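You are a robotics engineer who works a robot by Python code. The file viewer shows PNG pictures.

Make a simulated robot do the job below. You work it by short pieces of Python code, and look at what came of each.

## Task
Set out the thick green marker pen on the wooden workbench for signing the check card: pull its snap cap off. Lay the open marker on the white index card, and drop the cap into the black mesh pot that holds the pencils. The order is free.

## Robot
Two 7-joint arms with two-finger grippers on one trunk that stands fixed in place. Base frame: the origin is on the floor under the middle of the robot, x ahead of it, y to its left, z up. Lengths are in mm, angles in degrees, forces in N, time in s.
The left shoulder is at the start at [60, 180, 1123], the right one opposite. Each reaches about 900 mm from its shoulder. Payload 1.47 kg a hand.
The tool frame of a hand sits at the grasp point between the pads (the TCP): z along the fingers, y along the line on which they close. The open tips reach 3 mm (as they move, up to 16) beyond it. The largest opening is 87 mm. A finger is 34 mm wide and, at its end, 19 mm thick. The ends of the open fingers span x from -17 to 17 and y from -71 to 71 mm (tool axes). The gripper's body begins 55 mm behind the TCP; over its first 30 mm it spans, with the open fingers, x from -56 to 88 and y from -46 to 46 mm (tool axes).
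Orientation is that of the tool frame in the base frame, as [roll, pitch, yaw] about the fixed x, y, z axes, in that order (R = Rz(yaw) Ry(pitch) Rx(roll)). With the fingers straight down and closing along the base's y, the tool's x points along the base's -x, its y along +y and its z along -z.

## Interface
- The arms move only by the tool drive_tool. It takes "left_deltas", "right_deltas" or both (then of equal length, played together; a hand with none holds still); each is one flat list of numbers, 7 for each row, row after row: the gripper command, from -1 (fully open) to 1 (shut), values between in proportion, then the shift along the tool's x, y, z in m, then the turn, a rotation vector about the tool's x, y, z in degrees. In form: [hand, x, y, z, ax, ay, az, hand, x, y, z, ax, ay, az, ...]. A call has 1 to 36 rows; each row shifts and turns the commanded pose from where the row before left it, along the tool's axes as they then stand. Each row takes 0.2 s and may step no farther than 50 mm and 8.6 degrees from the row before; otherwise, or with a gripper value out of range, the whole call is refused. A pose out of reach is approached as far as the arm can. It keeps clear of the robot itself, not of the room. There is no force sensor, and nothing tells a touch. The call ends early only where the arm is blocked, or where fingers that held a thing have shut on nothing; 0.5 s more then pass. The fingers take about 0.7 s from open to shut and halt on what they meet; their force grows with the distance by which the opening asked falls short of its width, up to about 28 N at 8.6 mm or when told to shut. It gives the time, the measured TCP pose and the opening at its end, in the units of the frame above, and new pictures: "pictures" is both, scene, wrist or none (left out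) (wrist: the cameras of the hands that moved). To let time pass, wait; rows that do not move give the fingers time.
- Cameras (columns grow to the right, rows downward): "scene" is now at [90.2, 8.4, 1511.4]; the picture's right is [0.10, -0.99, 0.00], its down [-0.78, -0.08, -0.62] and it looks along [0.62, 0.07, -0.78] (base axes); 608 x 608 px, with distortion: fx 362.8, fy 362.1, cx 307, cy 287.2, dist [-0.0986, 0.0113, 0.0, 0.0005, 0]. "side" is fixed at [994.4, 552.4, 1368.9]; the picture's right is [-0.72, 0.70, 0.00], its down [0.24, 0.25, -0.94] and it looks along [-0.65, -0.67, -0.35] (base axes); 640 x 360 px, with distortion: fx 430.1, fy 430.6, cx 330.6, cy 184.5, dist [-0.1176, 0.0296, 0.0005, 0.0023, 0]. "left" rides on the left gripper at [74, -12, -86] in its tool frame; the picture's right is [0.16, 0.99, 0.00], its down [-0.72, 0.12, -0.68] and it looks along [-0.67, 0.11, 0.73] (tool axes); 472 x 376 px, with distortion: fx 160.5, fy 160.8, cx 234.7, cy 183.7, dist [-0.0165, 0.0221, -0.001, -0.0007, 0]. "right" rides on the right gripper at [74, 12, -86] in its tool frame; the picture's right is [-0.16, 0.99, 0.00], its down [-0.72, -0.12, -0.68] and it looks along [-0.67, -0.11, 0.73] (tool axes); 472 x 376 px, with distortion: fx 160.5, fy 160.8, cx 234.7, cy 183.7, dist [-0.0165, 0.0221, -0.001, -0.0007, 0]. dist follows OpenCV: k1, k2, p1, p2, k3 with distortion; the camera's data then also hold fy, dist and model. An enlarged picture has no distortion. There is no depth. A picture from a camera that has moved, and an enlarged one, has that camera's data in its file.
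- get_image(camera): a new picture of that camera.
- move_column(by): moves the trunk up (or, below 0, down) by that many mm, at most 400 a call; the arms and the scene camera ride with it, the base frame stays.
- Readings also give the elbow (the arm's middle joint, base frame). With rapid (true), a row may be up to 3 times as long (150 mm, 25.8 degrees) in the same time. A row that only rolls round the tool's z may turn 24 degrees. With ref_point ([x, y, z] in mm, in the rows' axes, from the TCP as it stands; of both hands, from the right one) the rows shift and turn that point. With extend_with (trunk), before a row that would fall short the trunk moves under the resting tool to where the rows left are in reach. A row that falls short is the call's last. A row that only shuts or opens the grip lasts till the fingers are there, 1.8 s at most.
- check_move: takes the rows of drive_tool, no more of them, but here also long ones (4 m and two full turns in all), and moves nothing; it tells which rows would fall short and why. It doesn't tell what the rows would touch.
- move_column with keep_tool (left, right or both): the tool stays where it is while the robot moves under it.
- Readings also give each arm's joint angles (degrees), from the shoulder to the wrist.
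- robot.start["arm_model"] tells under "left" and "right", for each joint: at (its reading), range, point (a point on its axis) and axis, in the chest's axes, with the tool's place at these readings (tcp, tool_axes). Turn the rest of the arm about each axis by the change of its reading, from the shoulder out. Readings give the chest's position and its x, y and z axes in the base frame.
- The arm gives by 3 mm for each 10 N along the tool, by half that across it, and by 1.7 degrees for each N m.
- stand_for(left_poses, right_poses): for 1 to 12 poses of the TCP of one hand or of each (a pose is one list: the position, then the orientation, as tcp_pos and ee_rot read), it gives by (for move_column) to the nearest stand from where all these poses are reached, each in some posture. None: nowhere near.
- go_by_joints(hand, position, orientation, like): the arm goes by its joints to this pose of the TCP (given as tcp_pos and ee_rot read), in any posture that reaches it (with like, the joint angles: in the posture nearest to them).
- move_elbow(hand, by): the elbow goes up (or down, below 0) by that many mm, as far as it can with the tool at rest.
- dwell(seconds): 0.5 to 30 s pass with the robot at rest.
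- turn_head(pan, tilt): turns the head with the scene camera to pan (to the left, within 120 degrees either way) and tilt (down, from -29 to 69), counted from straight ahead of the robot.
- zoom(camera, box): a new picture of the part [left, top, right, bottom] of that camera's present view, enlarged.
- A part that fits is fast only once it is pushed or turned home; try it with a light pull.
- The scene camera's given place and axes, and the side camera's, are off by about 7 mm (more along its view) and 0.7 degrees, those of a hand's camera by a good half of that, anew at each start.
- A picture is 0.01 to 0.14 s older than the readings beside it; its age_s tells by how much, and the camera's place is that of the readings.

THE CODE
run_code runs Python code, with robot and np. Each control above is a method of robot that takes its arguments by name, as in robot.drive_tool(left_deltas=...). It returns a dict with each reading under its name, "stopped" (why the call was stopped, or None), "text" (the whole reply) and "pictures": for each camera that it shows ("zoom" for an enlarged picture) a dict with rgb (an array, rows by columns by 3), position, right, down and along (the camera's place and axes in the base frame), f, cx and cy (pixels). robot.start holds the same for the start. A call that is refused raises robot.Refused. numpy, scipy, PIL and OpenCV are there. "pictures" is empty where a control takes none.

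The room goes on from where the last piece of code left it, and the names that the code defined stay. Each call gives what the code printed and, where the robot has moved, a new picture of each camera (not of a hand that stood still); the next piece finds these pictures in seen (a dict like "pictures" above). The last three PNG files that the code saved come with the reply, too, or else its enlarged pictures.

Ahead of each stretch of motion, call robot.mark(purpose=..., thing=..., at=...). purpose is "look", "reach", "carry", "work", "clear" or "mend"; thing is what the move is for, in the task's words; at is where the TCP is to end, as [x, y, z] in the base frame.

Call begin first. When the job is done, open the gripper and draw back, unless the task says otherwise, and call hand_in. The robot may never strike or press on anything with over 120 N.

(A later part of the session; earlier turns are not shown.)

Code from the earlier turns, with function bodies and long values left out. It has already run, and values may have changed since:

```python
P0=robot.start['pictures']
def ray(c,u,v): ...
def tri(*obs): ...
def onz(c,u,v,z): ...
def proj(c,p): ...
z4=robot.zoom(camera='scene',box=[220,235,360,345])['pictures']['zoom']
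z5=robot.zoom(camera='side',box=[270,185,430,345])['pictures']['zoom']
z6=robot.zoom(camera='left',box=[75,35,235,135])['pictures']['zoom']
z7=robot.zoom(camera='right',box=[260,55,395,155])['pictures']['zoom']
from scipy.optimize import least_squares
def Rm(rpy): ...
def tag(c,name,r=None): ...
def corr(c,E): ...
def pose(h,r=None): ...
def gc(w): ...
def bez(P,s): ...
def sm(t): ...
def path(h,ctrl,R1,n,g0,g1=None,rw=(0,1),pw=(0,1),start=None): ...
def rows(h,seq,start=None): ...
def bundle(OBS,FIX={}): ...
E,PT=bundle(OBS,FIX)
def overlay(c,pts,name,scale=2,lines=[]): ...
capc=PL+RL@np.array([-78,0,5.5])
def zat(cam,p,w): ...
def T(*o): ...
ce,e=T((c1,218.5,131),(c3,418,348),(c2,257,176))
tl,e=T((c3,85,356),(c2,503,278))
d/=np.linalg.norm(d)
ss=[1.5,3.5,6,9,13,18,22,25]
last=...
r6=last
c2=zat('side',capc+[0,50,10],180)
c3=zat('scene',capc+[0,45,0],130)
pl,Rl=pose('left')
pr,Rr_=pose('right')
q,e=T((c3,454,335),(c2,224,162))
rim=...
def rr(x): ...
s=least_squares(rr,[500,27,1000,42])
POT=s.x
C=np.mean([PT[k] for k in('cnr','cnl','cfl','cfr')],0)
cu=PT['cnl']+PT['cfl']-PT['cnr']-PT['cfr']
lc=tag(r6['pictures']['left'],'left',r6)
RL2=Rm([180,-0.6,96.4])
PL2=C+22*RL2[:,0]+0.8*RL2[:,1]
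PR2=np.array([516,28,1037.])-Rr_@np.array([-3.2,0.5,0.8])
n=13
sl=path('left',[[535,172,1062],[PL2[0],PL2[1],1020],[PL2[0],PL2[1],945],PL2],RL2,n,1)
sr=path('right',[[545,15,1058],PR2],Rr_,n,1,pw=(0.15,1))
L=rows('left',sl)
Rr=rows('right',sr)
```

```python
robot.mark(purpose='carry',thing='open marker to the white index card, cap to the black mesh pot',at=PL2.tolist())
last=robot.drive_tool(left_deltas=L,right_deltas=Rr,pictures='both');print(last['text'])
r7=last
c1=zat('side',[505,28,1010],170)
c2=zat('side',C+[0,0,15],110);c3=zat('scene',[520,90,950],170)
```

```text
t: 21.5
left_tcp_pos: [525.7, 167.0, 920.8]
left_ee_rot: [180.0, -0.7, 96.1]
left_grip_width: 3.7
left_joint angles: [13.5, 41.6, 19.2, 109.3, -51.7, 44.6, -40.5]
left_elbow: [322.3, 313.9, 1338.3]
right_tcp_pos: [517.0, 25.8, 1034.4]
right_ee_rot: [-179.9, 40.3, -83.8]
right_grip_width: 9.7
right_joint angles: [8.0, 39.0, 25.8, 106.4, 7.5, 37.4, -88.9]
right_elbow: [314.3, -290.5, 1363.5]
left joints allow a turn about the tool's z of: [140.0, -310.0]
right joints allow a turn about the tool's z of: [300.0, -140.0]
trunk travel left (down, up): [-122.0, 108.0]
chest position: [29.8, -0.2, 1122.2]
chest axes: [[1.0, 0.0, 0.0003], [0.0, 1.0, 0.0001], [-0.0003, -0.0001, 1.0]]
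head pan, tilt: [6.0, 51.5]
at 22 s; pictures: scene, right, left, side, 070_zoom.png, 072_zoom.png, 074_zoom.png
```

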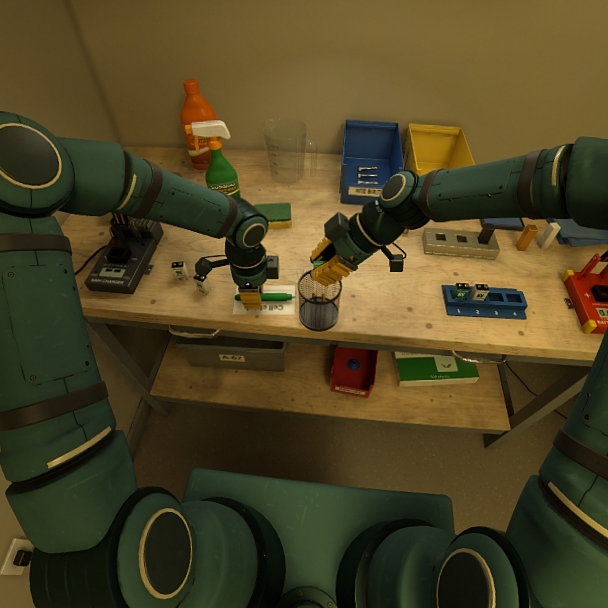

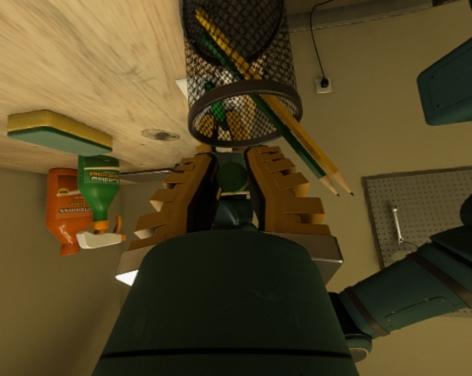

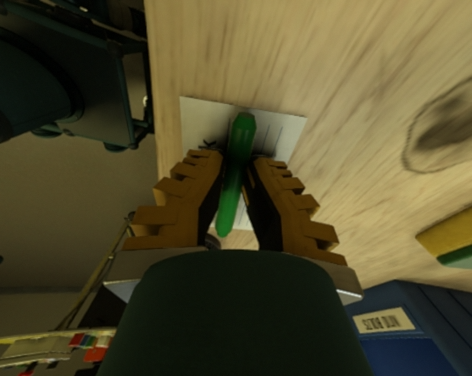

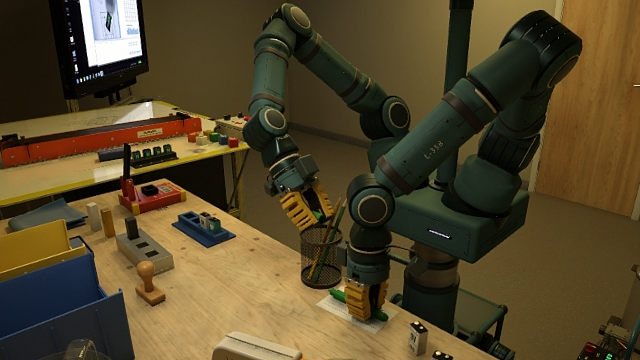

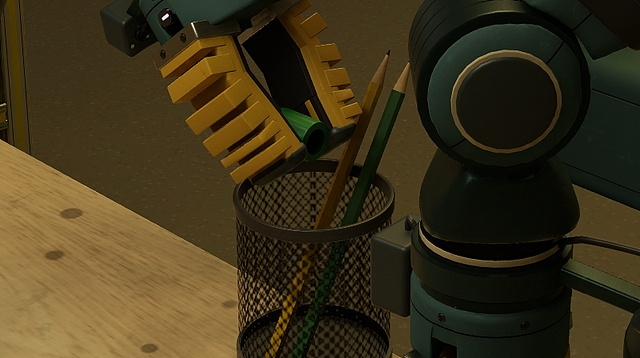

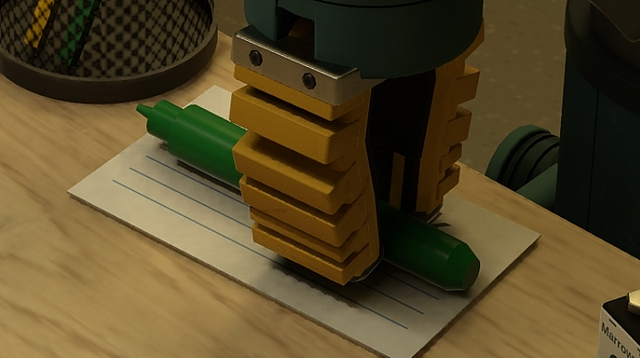

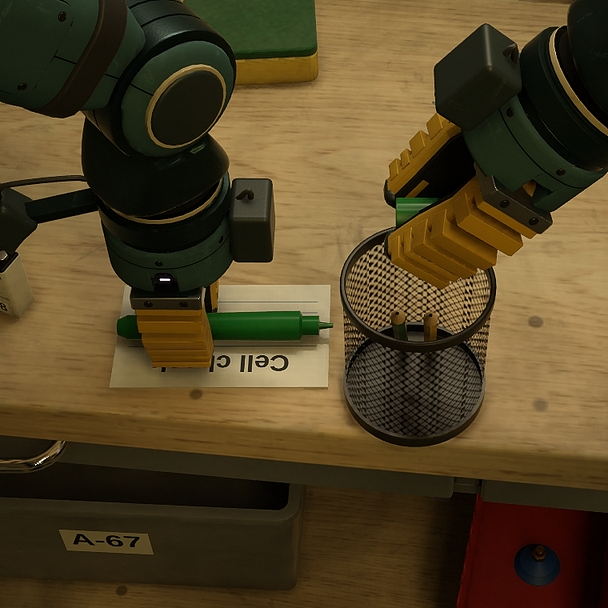

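```python
for nm,o in (('nib',((c3,333,325.5),(c2,137,107))),('tail',((c3,117,327),(c2,472,273))),('cfr',((c3,330,285),(c2,68,192))),('cnl',((c3,109.5,387),(c2,541,235))),('mouth',((c3,396,213),(c1,318,142)))):
    print(nm,*T(*o))
```

```text
nib [534.1  78.6 914.2] [0.2, 0.2]
tail [520.6 205.9 912.5] [0.1, 0.1]
cfr [571.8  85.8 904.5] [0.1, 0.1]
cnl [483.1 203.1 904.6] [0.2, 0.2]
mouth [ 514.6   42.3 1037.6] [1.4, 1.4]
at 22 s; pictures: none, as the robot has not moved
```

```python
robot.mark(purpose='clear',thing='open marker and cap',at=list(last['left_tcp_pos']))
L=sum([[gc(w),0,0,0,0,0,0] for w in(14,20,32)],[]);Rr=sum([[gc(w),0,0,0,0,0,0] for w in(16,28,34)],[])
last=robot.drive_tool(left_deltas=L,right_deltas=Rr,pictures='both');print(last['text'])
c1=zat('side',[505,28,975],200)
c2=zat('side',C+[0,0,15],110);c3=zat('scene',[520,90,950],170)
```

```text
t: 23.3
left_tcp_pos: [525.2, 166.1, 918.2]
left_ee_rot: [-179.9, -0.8, 96.0]
left_grip_width: 33.2
left_joint angles: [13.4, 41.7, 19.1, 109.3, -51.8, 44.5, -40.5]
left_elbow: [322.3, 313.9, 1338.3]
right_tcp_pos: [517.2, 25.9, 1034.2]
right_ee_rot: [-179.9, 40.3, -83.8]
right_grip_width: 35.8
right_joint angles: [8.0, 39.0, 25.8, 106.4, 7.5, 37.4, -88.9]
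right_elbow: [314.3, -290.5, 1363.5]
left joints allow a turn about the tool's z of: [140.0, -310.0]
right joints allow a turn about the tool's z of: [300.0, -140.0]
trunk travel left (down, up): [-122.0, 108.0]
chest position: [30.1, -0.1, 1122.2]
chest axes: [[1.0, 0.0, 0.0], [0.0, 1.0, 0.0], [0.0, 0.0, 1.0]]
head pan, tilt: [6.0, 51.5]
at 23 s; pictures: scene, right, left, side, 078_zoom.png, 080_zoom.png, 082_zoom.png
```

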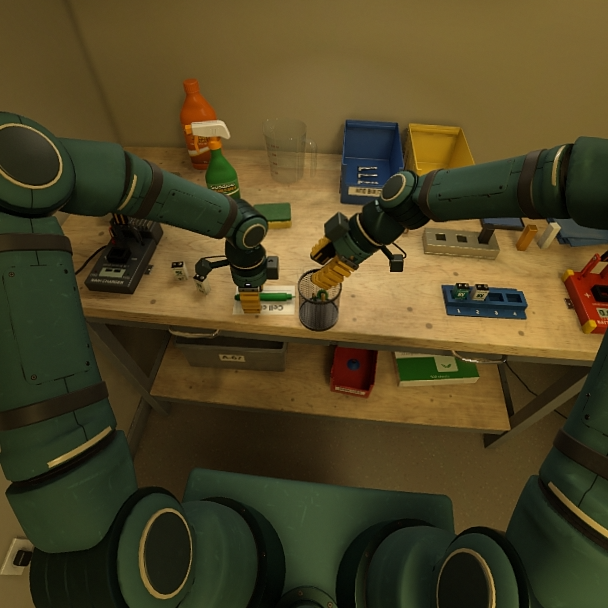

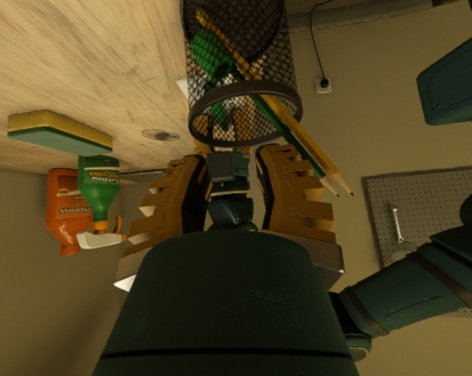

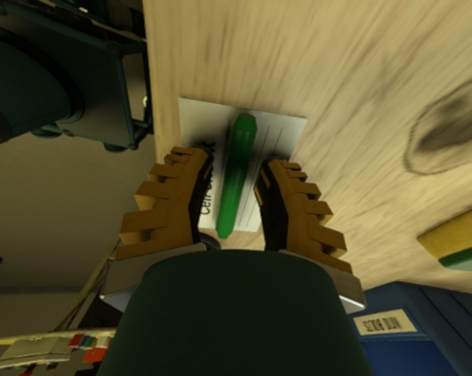

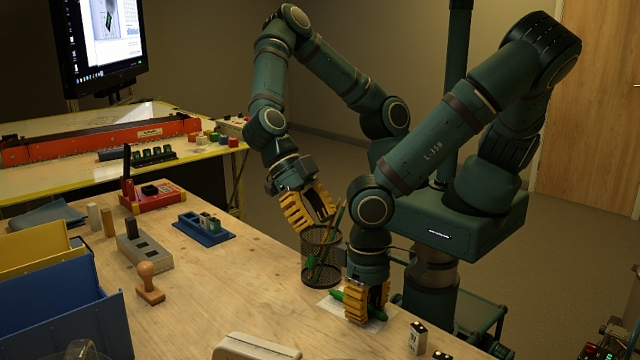

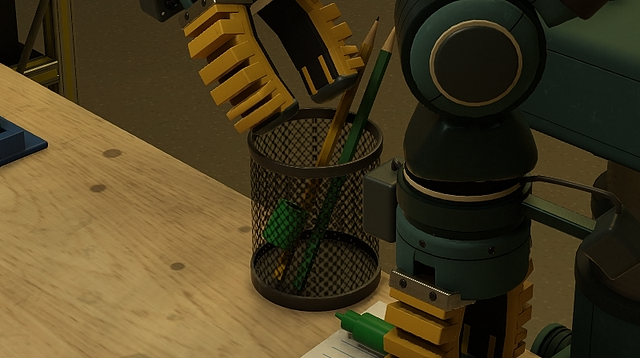

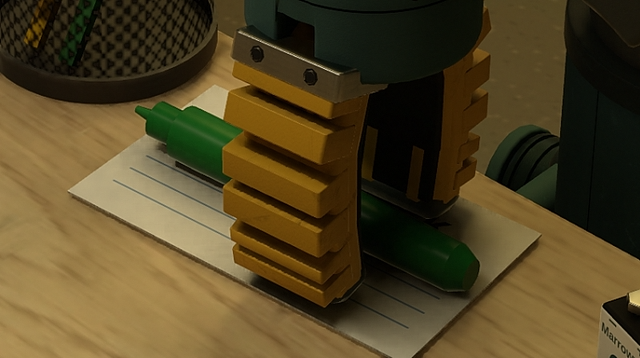

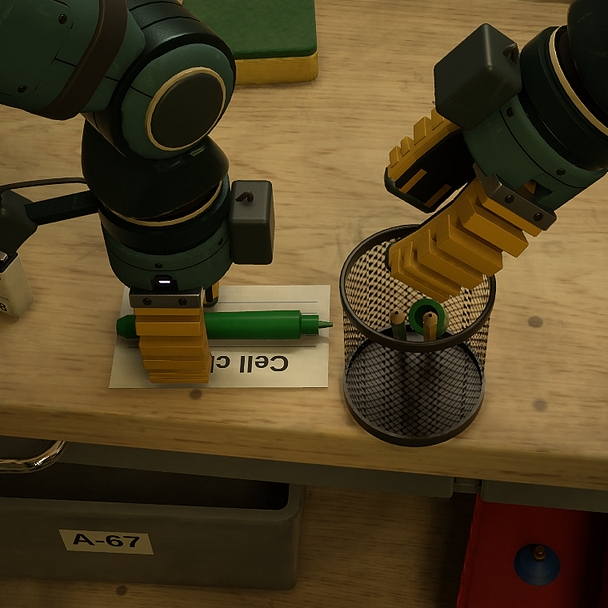

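```python
pl,Rl=pose('left');pr,Rr_=pose('right')
n=10
sl=path('left',[pl+[0,0,70],pl+[0,0,140],pl+[-10,50,200]],Rl,n,gc(32))
sr=path('right',[pr+[4,-30,45],pr+[0,-130,120]],Rr_,n,gc(34))
sl=[(a,b,g if i<5 else -1) for i,(a,b,g) in enumerate(sl)];sr=[(a,b,g if i<5 else -1) for i,(a,b,g) in enumerate(sr)]
robot.mark(purpose='clear',thing='open marker and cap',at=sl[-1][0].tolist())
last=robot.drive_tool(left_deltas=rows('left',sl),right_deltas=rows('right',sr),pictures='both');print(last['text'])
c2=tag(robot.zoom(camera='side',box=[270,185,430,345])['pictures']['zoom'],'side',last)
c3=tag(robot.zoom(camera='scene',box=[220,235,360,345])['pictures']['zoom'],'scene',last)
c1=zat('side',[505,28,950],130)
```

```text
left 10 rows, max step [27.1  0. ]
right 10 rows, max step [25.3  0. ]
t: 25.8
left_tcp_pos: [513.7, 216.0, 1119.6]
left_ee_rot: [179.9, -0.6, 96.3]
left_grip_width: 87.1
left_joint angles: [18.5, 20.0, 28.0, 103.4, -32.9, 66.0, -59.8]
left_elbow: [211.4, 325.2, 1422.4]
right_tcp_pos: [517.2, -105.7, 1154.2]
right_ee_rot: [-179.9, 40.2, -83.8]
right_grip_width: 86.8
right_joint angles: [20.3, 22.9, 28.4, 100.4, 11.0, 61.5, -94.6]
right_elbow: [228.4, -327.1, 1409.7]
left joints allow a turn about the tool's z of: [140.0, -240.0]
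right joints allow a turn about the tool's z of: [290.0, -140.0]
trunk travel left (down, up): [-122.0, 108.0]
chest position: [30.1, -0.1, 1122.1]
chest axes: [[1.0, 0.0, 0.0], [0.0, 1.0, 0.0], [0.0, 0.0, 1.0]]
head pan, tilt: [6.0, 51.5]
at 26 s; pictures: scene, right, left, side, 085_zoom.png, 086_zoom.png, 088_zoom.png
```

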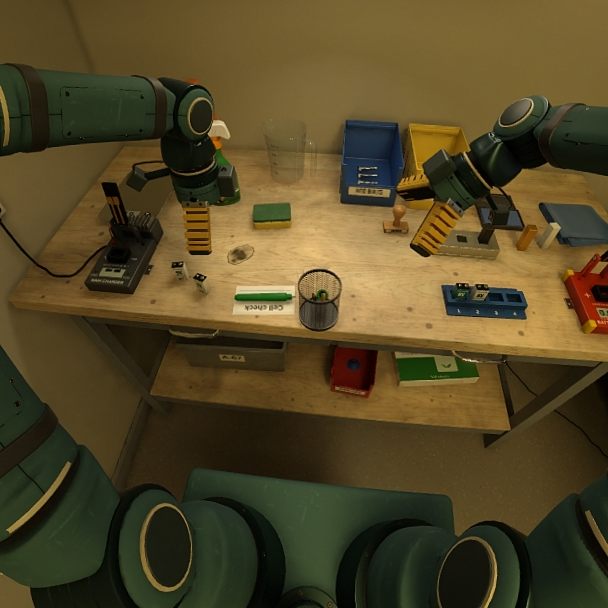

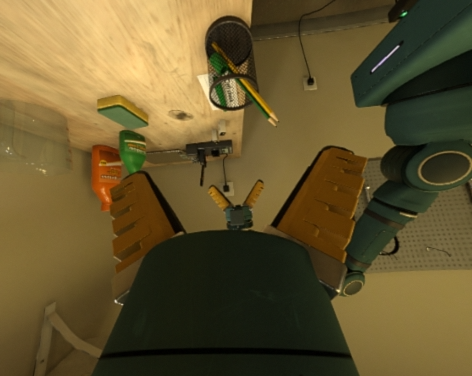

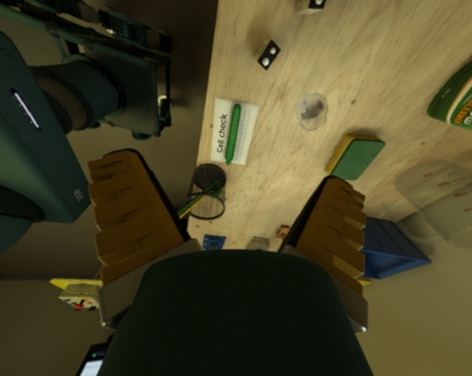

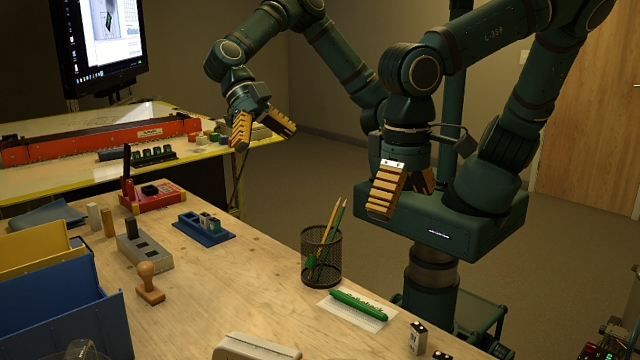

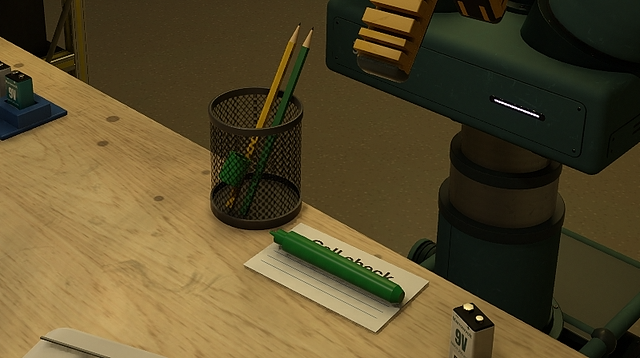

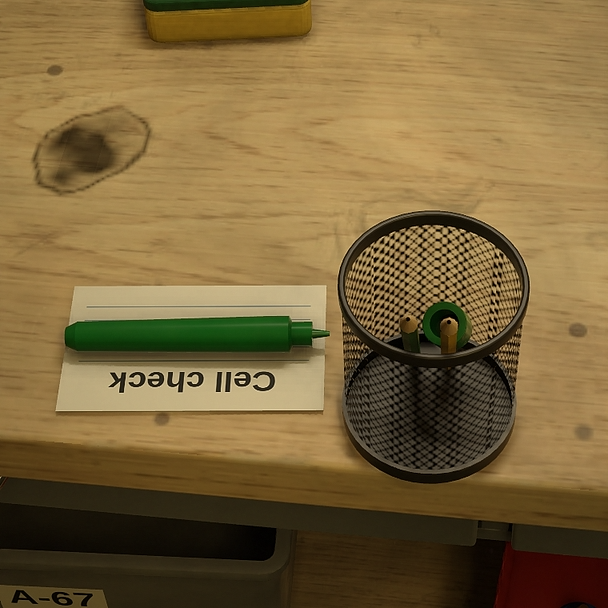

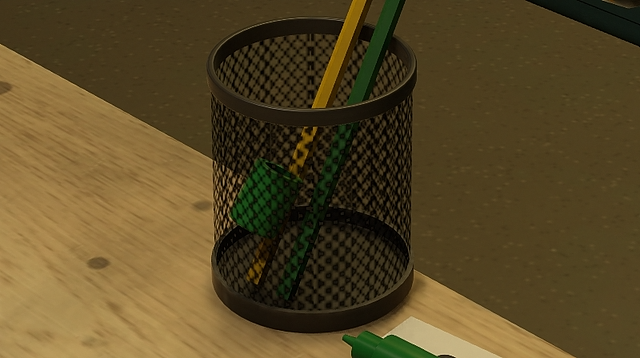

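Request:
hand_in()

```text
Handed in.
```

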